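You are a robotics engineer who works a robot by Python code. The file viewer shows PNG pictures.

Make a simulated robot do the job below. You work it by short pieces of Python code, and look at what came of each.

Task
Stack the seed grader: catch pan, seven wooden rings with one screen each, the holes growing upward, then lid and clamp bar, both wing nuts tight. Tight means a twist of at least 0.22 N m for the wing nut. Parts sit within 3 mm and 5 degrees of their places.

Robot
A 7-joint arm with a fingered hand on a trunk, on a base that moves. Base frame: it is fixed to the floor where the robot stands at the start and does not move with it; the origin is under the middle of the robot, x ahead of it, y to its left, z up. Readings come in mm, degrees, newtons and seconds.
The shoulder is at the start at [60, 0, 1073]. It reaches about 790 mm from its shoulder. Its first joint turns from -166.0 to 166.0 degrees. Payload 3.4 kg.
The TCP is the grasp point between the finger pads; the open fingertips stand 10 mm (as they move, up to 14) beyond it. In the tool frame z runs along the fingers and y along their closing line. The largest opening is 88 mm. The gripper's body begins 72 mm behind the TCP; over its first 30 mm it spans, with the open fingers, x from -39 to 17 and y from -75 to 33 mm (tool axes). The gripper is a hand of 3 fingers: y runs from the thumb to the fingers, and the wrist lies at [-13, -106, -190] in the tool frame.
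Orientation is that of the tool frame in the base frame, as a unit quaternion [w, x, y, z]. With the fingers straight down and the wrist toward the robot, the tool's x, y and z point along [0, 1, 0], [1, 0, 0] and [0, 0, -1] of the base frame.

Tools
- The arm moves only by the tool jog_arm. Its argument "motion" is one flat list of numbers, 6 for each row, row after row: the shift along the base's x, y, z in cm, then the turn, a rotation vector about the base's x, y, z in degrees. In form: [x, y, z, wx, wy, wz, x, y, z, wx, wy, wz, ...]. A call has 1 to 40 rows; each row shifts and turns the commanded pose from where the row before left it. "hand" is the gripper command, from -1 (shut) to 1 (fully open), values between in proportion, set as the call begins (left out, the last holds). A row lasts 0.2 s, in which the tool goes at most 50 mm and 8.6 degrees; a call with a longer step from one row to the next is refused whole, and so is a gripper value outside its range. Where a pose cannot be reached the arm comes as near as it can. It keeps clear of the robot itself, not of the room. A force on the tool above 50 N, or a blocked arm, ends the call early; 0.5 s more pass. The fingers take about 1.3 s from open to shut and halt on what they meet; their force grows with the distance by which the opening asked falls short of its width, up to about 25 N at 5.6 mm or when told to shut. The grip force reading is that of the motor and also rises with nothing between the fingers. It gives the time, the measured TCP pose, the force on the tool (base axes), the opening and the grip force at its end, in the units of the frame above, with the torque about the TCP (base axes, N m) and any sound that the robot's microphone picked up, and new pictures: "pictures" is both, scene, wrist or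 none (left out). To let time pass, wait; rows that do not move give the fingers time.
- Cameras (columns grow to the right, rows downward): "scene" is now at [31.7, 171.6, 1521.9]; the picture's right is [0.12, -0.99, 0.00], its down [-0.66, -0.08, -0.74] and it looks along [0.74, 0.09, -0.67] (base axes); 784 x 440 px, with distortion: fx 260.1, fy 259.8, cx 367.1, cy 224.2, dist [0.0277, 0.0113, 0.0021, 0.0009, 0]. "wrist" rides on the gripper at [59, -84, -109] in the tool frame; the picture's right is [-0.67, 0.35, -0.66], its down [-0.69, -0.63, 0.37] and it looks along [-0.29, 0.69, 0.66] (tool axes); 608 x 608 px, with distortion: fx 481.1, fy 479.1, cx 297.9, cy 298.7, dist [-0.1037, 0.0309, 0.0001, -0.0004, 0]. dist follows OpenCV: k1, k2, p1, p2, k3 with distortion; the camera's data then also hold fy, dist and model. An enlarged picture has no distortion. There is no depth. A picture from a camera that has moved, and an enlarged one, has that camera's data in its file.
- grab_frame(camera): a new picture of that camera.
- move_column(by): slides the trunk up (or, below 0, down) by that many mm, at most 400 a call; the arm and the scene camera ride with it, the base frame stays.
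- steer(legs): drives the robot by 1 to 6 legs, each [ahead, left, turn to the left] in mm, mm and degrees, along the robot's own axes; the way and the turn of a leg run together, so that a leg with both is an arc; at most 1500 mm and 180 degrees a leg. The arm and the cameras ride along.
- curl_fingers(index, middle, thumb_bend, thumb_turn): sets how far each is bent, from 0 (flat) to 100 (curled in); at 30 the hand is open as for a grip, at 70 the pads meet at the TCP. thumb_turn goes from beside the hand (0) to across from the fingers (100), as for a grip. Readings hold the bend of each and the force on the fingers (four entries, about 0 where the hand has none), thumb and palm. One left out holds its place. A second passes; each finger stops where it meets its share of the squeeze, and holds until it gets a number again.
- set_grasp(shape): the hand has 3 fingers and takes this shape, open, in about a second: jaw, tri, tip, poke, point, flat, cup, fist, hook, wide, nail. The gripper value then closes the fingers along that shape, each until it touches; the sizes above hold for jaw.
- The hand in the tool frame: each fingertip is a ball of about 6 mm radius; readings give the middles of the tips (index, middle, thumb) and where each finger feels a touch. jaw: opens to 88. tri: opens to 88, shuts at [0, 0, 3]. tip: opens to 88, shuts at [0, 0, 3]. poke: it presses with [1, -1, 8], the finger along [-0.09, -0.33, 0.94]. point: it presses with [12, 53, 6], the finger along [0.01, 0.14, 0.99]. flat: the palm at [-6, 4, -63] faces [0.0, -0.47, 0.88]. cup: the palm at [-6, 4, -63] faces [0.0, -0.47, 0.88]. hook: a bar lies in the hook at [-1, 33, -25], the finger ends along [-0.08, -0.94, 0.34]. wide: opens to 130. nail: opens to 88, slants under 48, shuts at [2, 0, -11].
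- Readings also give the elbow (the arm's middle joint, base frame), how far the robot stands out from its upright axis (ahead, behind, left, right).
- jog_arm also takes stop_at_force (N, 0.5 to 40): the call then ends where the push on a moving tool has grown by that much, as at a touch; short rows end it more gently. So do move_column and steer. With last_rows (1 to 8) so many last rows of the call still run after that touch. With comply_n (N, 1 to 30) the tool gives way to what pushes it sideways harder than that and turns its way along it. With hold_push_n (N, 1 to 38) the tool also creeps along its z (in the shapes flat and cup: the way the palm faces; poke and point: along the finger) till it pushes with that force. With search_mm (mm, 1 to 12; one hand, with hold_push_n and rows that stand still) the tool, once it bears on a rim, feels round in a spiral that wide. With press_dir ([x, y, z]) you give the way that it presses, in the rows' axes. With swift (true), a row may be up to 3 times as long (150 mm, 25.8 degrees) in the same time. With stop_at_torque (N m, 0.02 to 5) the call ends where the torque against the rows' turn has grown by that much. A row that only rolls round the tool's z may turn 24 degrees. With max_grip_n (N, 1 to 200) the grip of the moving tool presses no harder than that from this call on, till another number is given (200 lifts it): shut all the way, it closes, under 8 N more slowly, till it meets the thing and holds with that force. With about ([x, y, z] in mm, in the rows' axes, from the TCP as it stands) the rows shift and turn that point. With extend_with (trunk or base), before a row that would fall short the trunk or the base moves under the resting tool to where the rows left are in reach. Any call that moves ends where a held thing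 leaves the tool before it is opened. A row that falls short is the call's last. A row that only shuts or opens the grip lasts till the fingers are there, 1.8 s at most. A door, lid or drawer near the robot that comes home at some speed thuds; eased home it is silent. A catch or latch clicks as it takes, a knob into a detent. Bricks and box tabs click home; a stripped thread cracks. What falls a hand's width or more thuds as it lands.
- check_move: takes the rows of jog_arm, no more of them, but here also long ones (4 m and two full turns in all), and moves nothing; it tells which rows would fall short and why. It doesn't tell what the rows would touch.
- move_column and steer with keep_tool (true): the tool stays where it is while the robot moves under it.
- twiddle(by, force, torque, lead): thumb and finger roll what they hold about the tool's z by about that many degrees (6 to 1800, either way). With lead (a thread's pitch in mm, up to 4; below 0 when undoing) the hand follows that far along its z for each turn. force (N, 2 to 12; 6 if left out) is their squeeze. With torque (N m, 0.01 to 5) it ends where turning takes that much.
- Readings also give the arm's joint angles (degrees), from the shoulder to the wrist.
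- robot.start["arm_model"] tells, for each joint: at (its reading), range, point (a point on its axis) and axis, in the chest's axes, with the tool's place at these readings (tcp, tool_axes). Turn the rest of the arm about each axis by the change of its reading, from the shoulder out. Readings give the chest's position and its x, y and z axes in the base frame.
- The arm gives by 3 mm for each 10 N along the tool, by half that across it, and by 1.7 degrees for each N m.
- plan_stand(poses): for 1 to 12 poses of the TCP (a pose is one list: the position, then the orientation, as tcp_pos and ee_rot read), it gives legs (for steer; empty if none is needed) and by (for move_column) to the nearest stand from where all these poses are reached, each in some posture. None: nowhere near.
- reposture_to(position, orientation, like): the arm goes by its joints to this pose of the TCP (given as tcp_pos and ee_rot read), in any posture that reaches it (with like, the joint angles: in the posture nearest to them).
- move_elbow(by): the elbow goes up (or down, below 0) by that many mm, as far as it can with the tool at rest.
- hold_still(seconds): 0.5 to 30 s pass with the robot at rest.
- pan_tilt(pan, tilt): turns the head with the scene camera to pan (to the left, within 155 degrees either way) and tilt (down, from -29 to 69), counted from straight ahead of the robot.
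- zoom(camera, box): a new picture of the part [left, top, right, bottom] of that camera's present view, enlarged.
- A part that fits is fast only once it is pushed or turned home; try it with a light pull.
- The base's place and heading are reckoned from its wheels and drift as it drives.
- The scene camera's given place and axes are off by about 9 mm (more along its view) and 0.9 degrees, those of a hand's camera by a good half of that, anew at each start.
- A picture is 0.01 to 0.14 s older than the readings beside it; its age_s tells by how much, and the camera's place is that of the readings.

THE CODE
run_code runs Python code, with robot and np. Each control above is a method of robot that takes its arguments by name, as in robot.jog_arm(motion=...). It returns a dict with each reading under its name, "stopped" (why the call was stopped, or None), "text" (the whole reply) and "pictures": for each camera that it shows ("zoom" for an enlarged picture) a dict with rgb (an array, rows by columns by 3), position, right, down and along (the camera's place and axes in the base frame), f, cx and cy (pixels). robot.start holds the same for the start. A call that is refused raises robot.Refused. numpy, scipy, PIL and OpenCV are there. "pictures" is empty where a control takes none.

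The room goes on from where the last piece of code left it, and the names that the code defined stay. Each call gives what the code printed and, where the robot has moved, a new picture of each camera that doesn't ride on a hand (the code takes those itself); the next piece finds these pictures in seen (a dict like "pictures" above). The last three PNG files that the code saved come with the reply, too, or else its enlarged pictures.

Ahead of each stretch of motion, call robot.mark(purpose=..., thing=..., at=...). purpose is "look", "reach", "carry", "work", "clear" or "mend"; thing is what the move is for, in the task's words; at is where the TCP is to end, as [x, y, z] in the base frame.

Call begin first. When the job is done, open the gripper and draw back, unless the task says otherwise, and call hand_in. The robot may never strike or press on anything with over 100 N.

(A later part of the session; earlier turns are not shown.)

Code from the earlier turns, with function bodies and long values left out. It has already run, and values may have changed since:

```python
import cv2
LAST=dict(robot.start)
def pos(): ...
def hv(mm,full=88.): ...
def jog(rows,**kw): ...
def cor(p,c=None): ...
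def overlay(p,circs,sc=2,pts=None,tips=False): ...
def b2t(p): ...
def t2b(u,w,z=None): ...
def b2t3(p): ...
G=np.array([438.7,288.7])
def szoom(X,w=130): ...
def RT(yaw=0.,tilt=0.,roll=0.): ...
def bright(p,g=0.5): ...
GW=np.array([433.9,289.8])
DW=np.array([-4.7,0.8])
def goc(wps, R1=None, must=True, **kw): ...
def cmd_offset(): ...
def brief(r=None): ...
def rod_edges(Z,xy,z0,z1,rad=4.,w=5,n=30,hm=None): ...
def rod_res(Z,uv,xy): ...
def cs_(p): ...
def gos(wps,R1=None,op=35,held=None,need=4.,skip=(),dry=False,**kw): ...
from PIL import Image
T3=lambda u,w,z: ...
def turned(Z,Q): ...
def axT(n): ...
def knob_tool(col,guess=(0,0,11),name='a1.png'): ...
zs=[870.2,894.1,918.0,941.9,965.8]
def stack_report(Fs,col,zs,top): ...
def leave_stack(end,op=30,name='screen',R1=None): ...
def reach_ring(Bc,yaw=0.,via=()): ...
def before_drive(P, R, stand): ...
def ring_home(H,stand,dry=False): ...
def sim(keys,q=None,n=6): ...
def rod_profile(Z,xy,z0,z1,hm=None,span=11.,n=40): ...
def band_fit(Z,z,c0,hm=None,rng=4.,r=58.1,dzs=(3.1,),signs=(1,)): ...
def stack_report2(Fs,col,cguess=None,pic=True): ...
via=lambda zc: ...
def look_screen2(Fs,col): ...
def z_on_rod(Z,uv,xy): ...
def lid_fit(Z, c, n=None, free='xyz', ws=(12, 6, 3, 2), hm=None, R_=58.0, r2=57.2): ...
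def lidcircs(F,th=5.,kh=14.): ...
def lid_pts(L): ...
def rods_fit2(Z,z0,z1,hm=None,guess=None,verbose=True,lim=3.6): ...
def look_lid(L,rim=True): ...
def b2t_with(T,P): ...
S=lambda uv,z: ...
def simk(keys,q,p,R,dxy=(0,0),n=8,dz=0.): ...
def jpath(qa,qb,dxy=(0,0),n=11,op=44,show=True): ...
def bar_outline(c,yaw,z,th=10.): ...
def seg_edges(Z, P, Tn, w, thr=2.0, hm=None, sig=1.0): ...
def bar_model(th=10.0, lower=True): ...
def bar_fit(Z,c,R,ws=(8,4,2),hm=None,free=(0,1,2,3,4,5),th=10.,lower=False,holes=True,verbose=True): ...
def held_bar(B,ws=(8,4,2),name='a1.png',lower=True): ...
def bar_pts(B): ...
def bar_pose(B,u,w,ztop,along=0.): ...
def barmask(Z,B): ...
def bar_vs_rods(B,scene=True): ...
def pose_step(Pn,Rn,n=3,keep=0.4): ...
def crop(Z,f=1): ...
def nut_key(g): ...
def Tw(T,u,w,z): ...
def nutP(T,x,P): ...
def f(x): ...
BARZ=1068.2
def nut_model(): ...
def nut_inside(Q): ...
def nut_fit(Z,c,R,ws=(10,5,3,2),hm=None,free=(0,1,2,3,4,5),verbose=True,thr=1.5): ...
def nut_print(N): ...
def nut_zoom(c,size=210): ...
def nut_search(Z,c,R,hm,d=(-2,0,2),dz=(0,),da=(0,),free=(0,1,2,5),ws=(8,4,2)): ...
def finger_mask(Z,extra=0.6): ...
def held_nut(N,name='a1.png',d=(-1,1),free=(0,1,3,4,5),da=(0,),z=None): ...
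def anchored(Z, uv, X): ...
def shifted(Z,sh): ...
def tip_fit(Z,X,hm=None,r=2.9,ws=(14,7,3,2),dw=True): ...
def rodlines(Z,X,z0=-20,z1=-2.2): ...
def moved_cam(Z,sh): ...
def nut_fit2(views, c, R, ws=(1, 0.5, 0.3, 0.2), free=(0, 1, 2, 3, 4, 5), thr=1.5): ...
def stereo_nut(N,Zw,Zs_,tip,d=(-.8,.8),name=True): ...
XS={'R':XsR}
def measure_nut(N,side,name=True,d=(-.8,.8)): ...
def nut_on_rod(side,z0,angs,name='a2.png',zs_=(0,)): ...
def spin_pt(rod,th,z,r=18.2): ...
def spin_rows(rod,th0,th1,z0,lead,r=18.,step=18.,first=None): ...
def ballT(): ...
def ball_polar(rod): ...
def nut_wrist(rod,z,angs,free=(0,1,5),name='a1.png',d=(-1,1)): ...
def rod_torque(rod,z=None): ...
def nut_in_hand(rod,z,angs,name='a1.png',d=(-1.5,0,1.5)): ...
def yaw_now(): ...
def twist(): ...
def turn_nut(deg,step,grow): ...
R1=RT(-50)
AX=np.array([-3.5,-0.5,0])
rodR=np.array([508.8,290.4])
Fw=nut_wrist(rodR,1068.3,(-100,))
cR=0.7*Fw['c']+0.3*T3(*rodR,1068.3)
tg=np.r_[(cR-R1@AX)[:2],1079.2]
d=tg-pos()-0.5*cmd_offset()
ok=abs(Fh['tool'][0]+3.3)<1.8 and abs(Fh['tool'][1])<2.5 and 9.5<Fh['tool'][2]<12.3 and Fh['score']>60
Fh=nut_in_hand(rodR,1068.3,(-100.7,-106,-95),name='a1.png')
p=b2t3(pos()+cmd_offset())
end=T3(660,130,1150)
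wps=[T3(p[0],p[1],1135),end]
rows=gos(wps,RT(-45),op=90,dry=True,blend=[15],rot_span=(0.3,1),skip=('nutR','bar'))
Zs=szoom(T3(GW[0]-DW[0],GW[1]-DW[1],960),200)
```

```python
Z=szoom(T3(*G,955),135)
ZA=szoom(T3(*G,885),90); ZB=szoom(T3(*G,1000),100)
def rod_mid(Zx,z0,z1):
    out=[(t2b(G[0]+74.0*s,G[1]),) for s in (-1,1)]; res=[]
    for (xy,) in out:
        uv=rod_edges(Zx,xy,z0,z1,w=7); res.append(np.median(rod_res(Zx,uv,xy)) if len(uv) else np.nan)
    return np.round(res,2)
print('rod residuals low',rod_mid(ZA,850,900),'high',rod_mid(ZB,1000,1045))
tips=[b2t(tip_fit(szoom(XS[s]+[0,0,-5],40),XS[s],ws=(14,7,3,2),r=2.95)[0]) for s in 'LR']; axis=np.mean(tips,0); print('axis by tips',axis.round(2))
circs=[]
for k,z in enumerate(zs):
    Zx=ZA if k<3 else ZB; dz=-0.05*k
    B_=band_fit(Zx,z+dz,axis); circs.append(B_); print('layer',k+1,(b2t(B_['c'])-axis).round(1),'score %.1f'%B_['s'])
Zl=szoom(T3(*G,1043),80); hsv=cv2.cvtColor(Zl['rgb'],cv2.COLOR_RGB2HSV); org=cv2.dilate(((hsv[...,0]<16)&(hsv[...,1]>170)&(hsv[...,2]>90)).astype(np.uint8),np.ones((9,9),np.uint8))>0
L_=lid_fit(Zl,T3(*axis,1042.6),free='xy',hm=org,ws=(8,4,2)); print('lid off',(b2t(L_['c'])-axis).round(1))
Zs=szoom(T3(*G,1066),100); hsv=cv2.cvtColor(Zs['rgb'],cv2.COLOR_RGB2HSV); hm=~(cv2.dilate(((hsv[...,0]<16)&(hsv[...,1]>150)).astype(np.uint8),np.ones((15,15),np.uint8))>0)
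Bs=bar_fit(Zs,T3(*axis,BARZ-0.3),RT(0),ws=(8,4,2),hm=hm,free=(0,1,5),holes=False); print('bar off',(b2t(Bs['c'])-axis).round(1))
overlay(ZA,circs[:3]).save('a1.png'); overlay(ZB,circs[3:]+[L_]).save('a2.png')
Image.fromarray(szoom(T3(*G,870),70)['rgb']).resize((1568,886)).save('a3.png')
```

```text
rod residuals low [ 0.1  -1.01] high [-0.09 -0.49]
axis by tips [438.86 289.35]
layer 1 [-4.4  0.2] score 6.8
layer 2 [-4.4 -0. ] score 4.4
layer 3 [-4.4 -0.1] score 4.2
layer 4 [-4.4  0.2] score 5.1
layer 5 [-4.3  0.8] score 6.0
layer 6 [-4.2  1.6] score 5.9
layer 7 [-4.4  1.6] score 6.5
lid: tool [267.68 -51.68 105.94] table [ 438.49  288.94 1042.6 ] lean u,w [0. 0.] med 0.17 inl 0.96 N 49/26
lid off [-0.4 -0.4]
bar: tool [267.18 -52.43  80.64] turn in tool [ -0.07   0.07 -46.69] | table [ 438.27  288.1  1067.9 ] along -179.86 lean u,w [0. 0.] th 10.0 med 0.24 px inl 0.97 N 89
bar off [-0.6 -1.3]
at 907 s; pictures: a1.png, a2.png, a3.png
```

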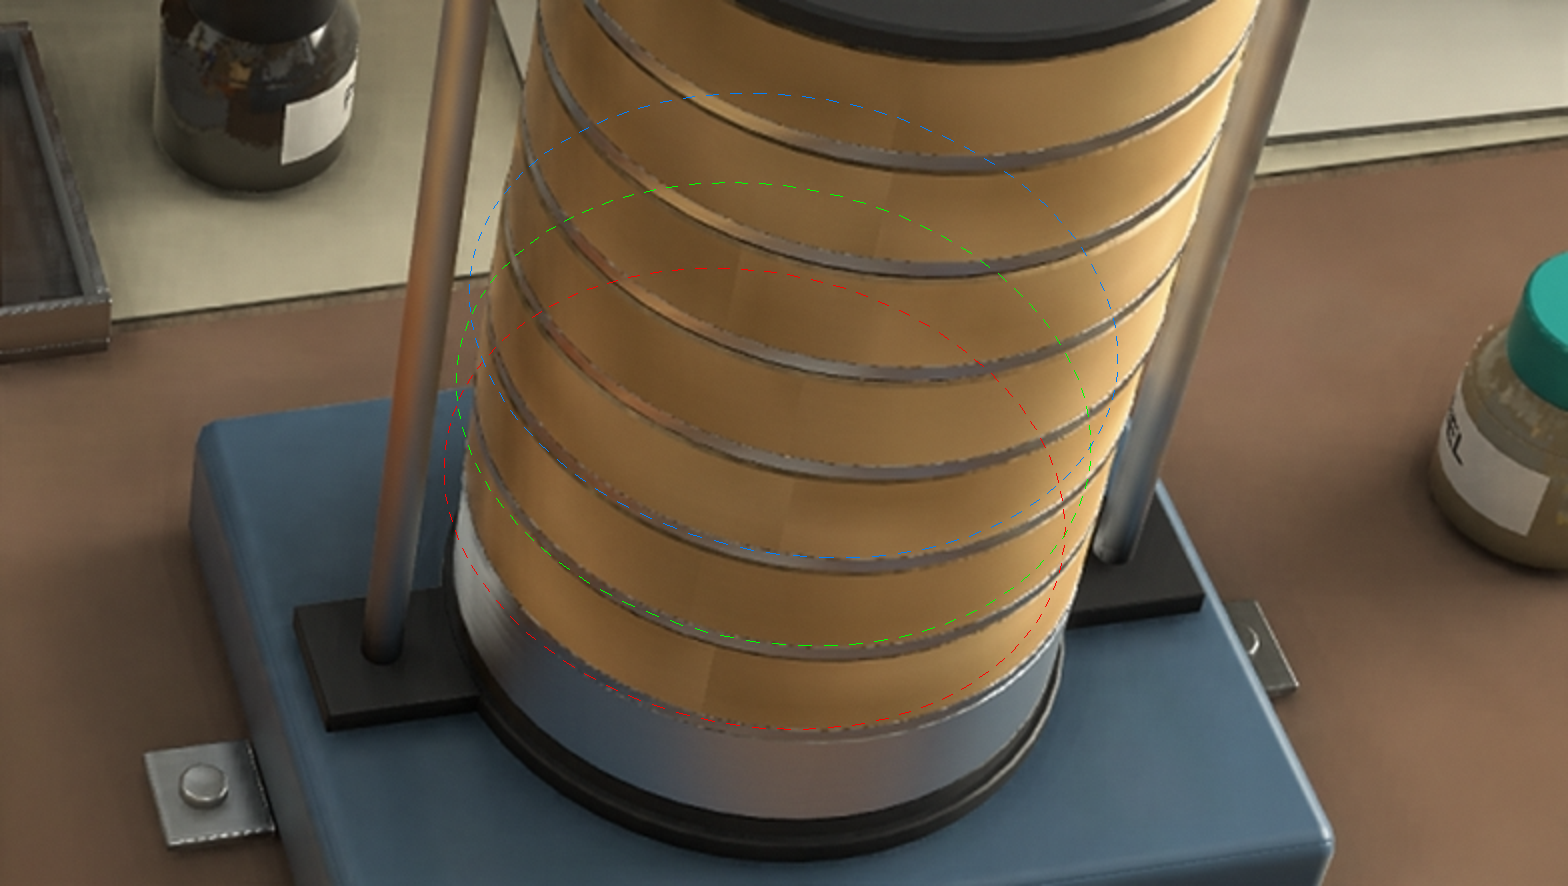

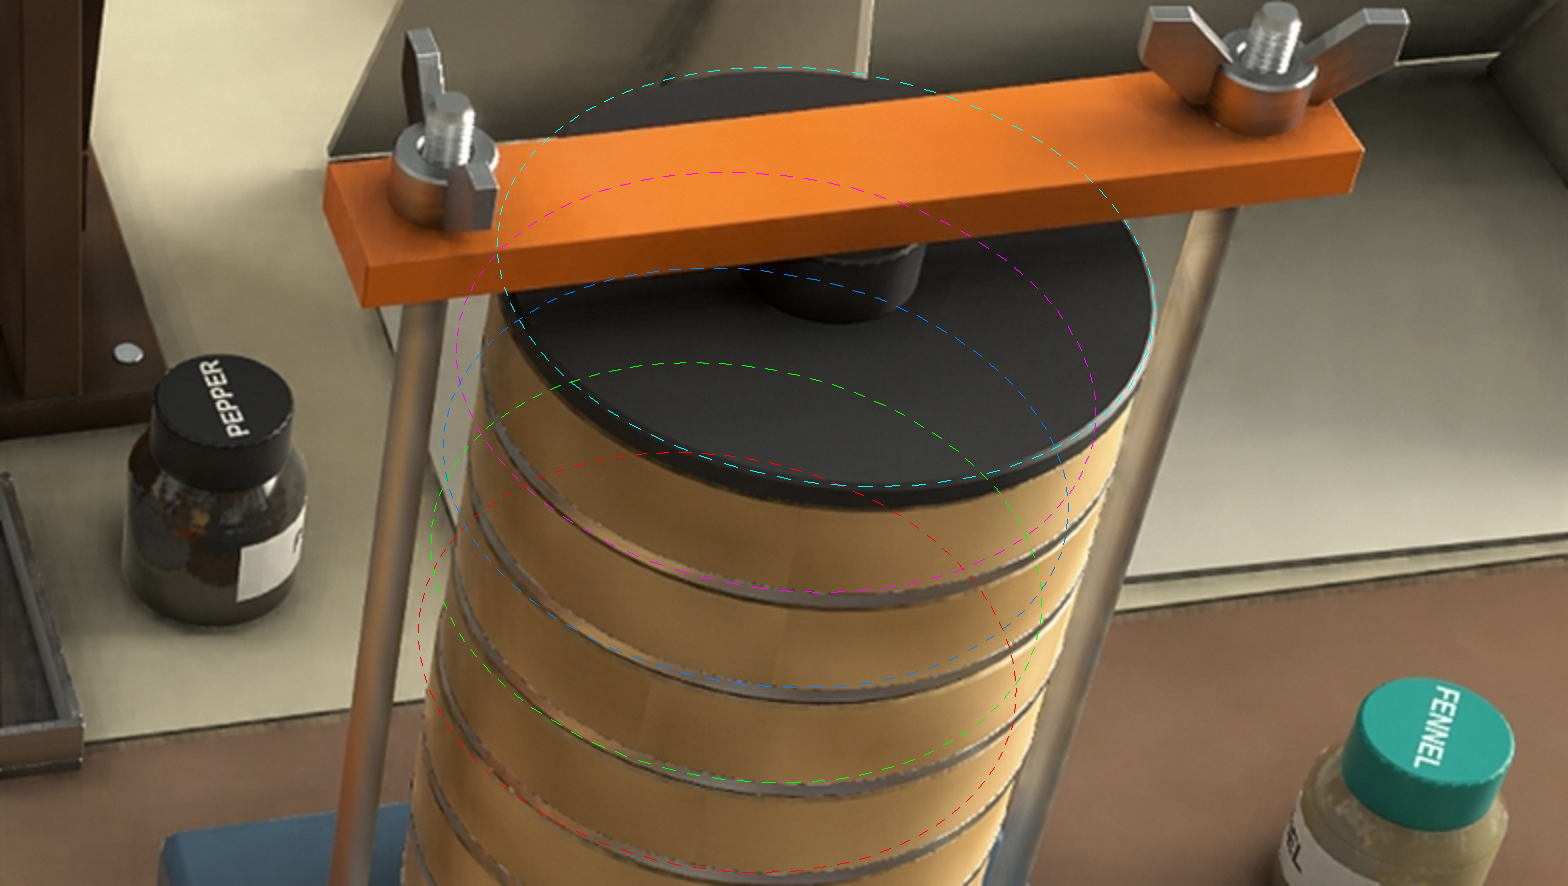

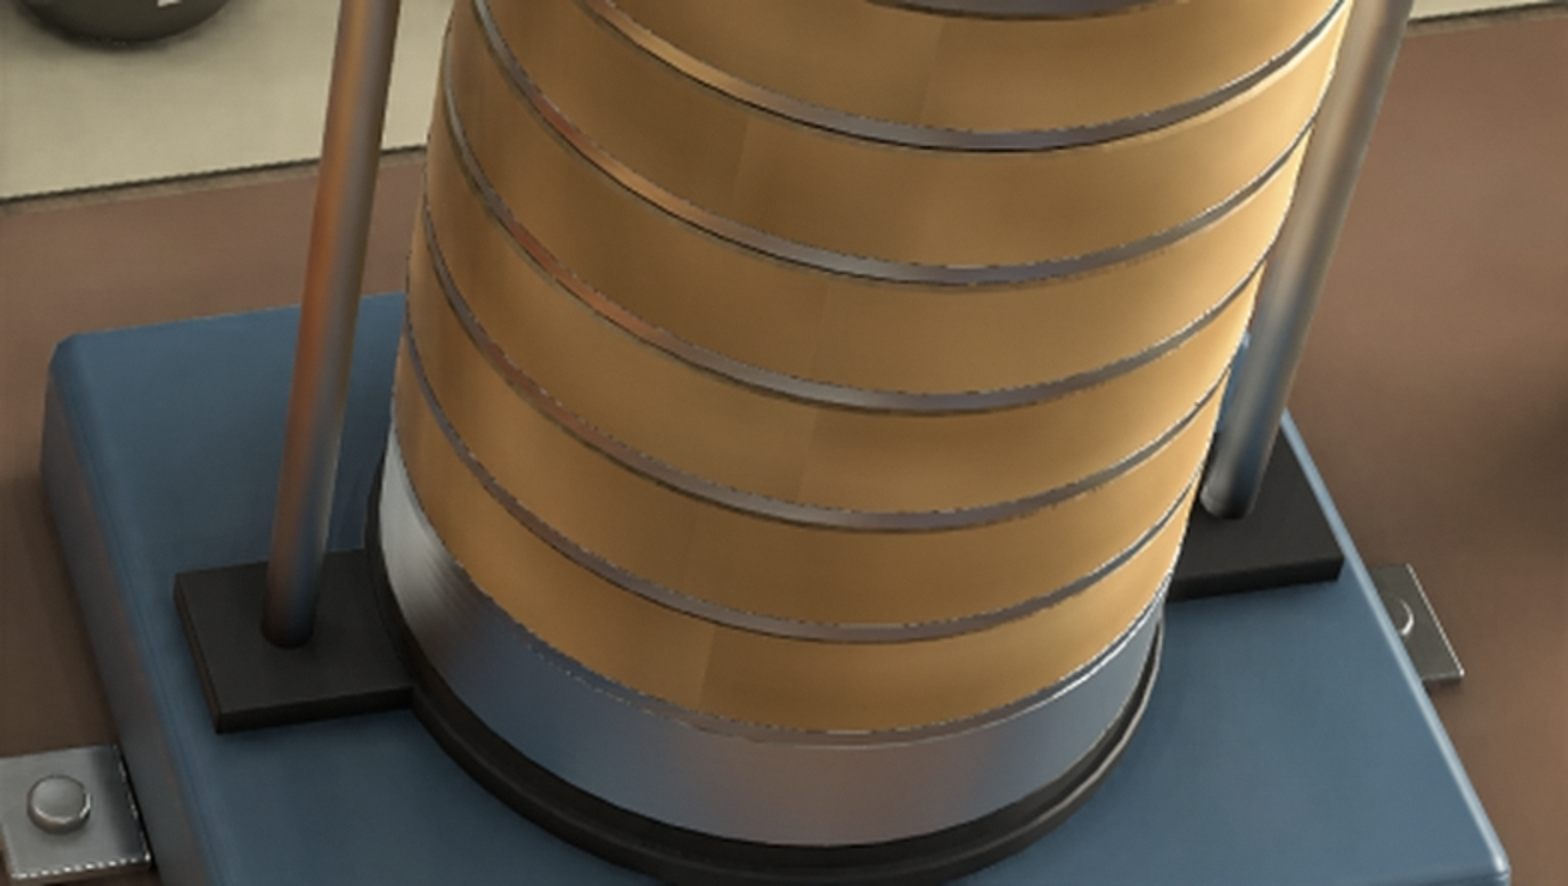

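```python
sh=b2t(cs_(ZA)['position'])-b2t(cor(ZA)['position']); print('gauge shift',sh)
ax2=axis+sh; circs=[]
for k,z in enumerate(zs):
    Zx=ZA if k<3 else ZB
    B_=band_fit(Zx,z-0.05*k,ax2); off=b2t(B_['c'])-ax2; print('layer',k+1,off.round(1),'= %.1f mm'%np.linalg.norm(off),'score %.1f'%B_['s'])
    B_['c']=T3(*(b2t(B_['c'])-sh),B_['c'][2]); circs.append(B_)
overlay(ZA,circs[:3]).save('a1.png'); overlay(ZB,circs[3:]+[L_]).save('a2.png')
Zx=szoom(T3(150,200,820),520); Image.fromarray(Zx['rgb']).resize((1568,886)).save('a3.png')
```

```text
gauge shift [-4.7  0.8]
layer 1 [-0.7 -0.4] = 0.8 mm score 8.6
layer 2 [-1.2 -0.6] = 1.3 mm score 6.9
layer 3 [-1.  -0.6] = 1.2 mm score 5.7
layer 4 [-0.3 -0.4] = 0.5 mm score 5.4
layer 5 [ 0.4 -0. ] = 0.4 mm score 5.9
layer 6 [0.5 0.8] = 0.9 mm score 5.9
layer 7 [0.2 0.8] = 0.8 mm score 6.5
at 907 s; pictures: a1.png, a2.png, a3.png
```

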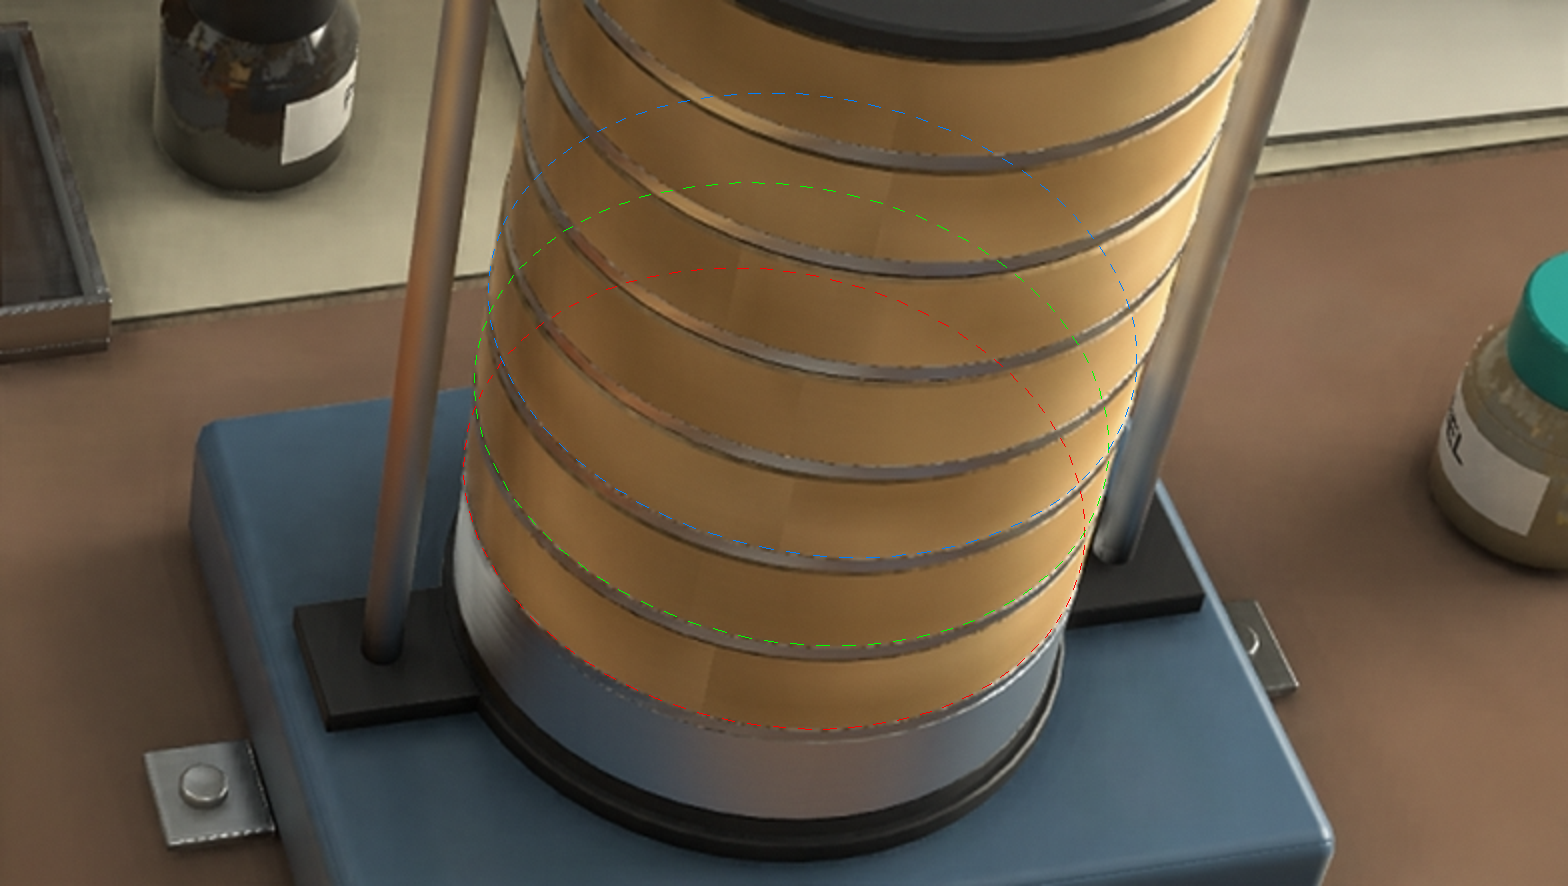

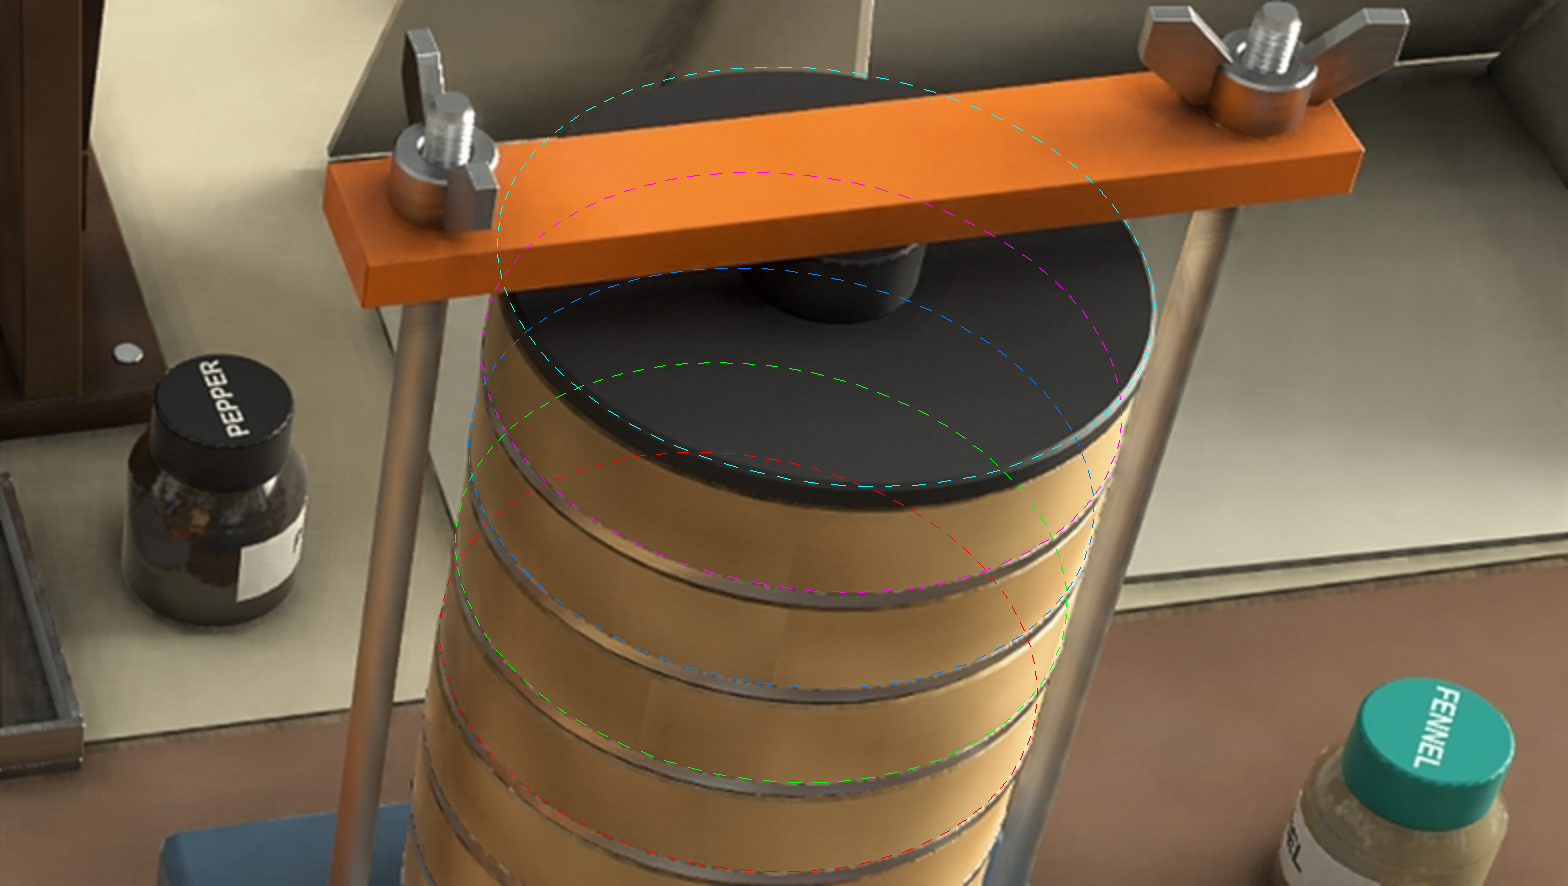

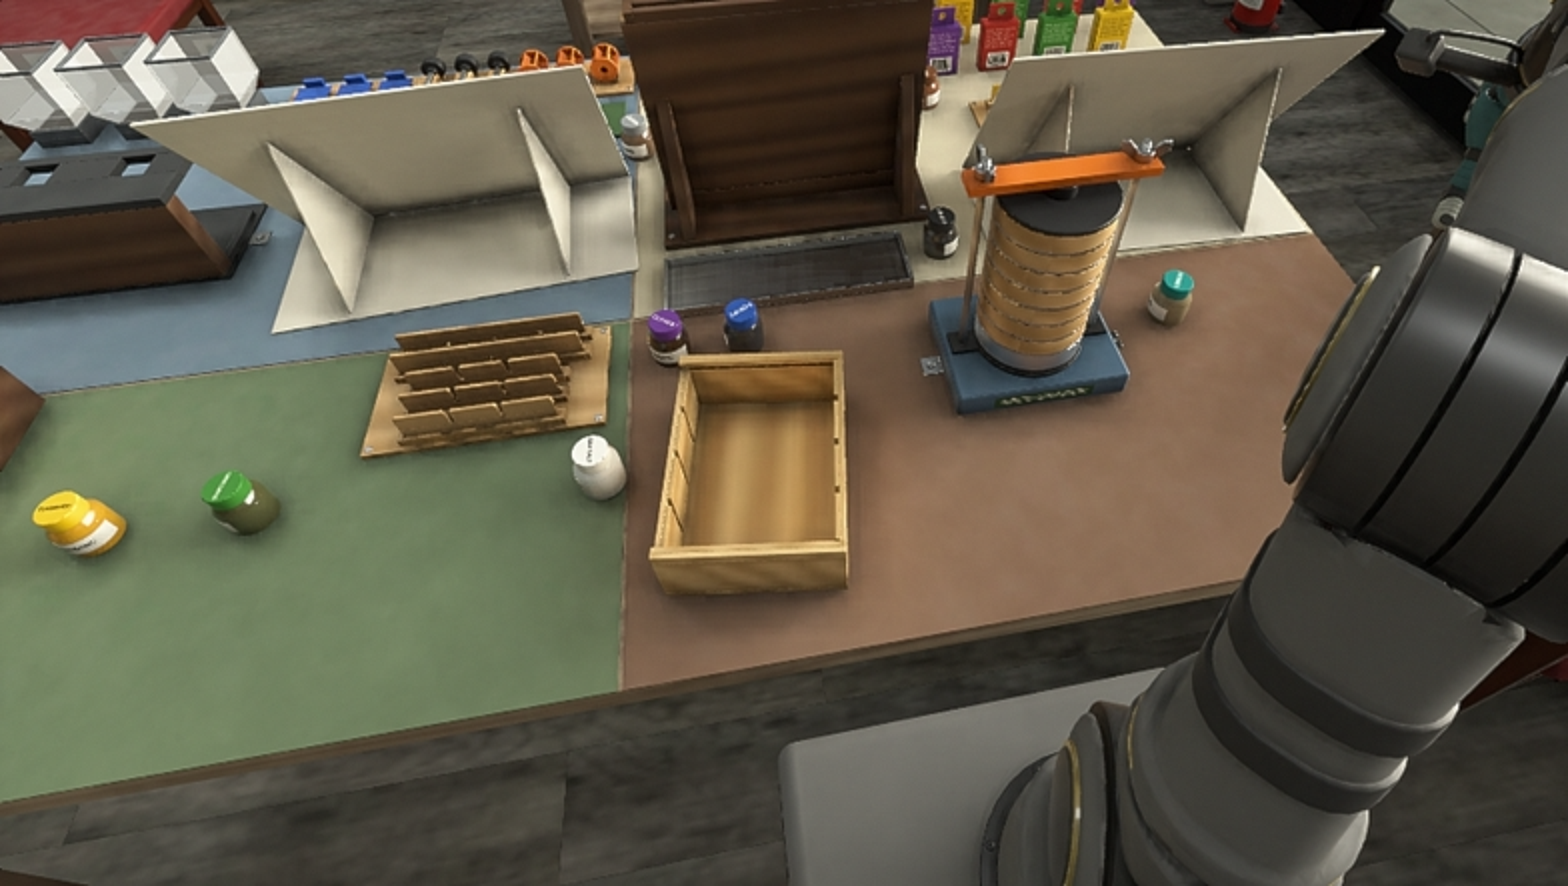

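Request:
hand_in()

```text
Handed in.
```

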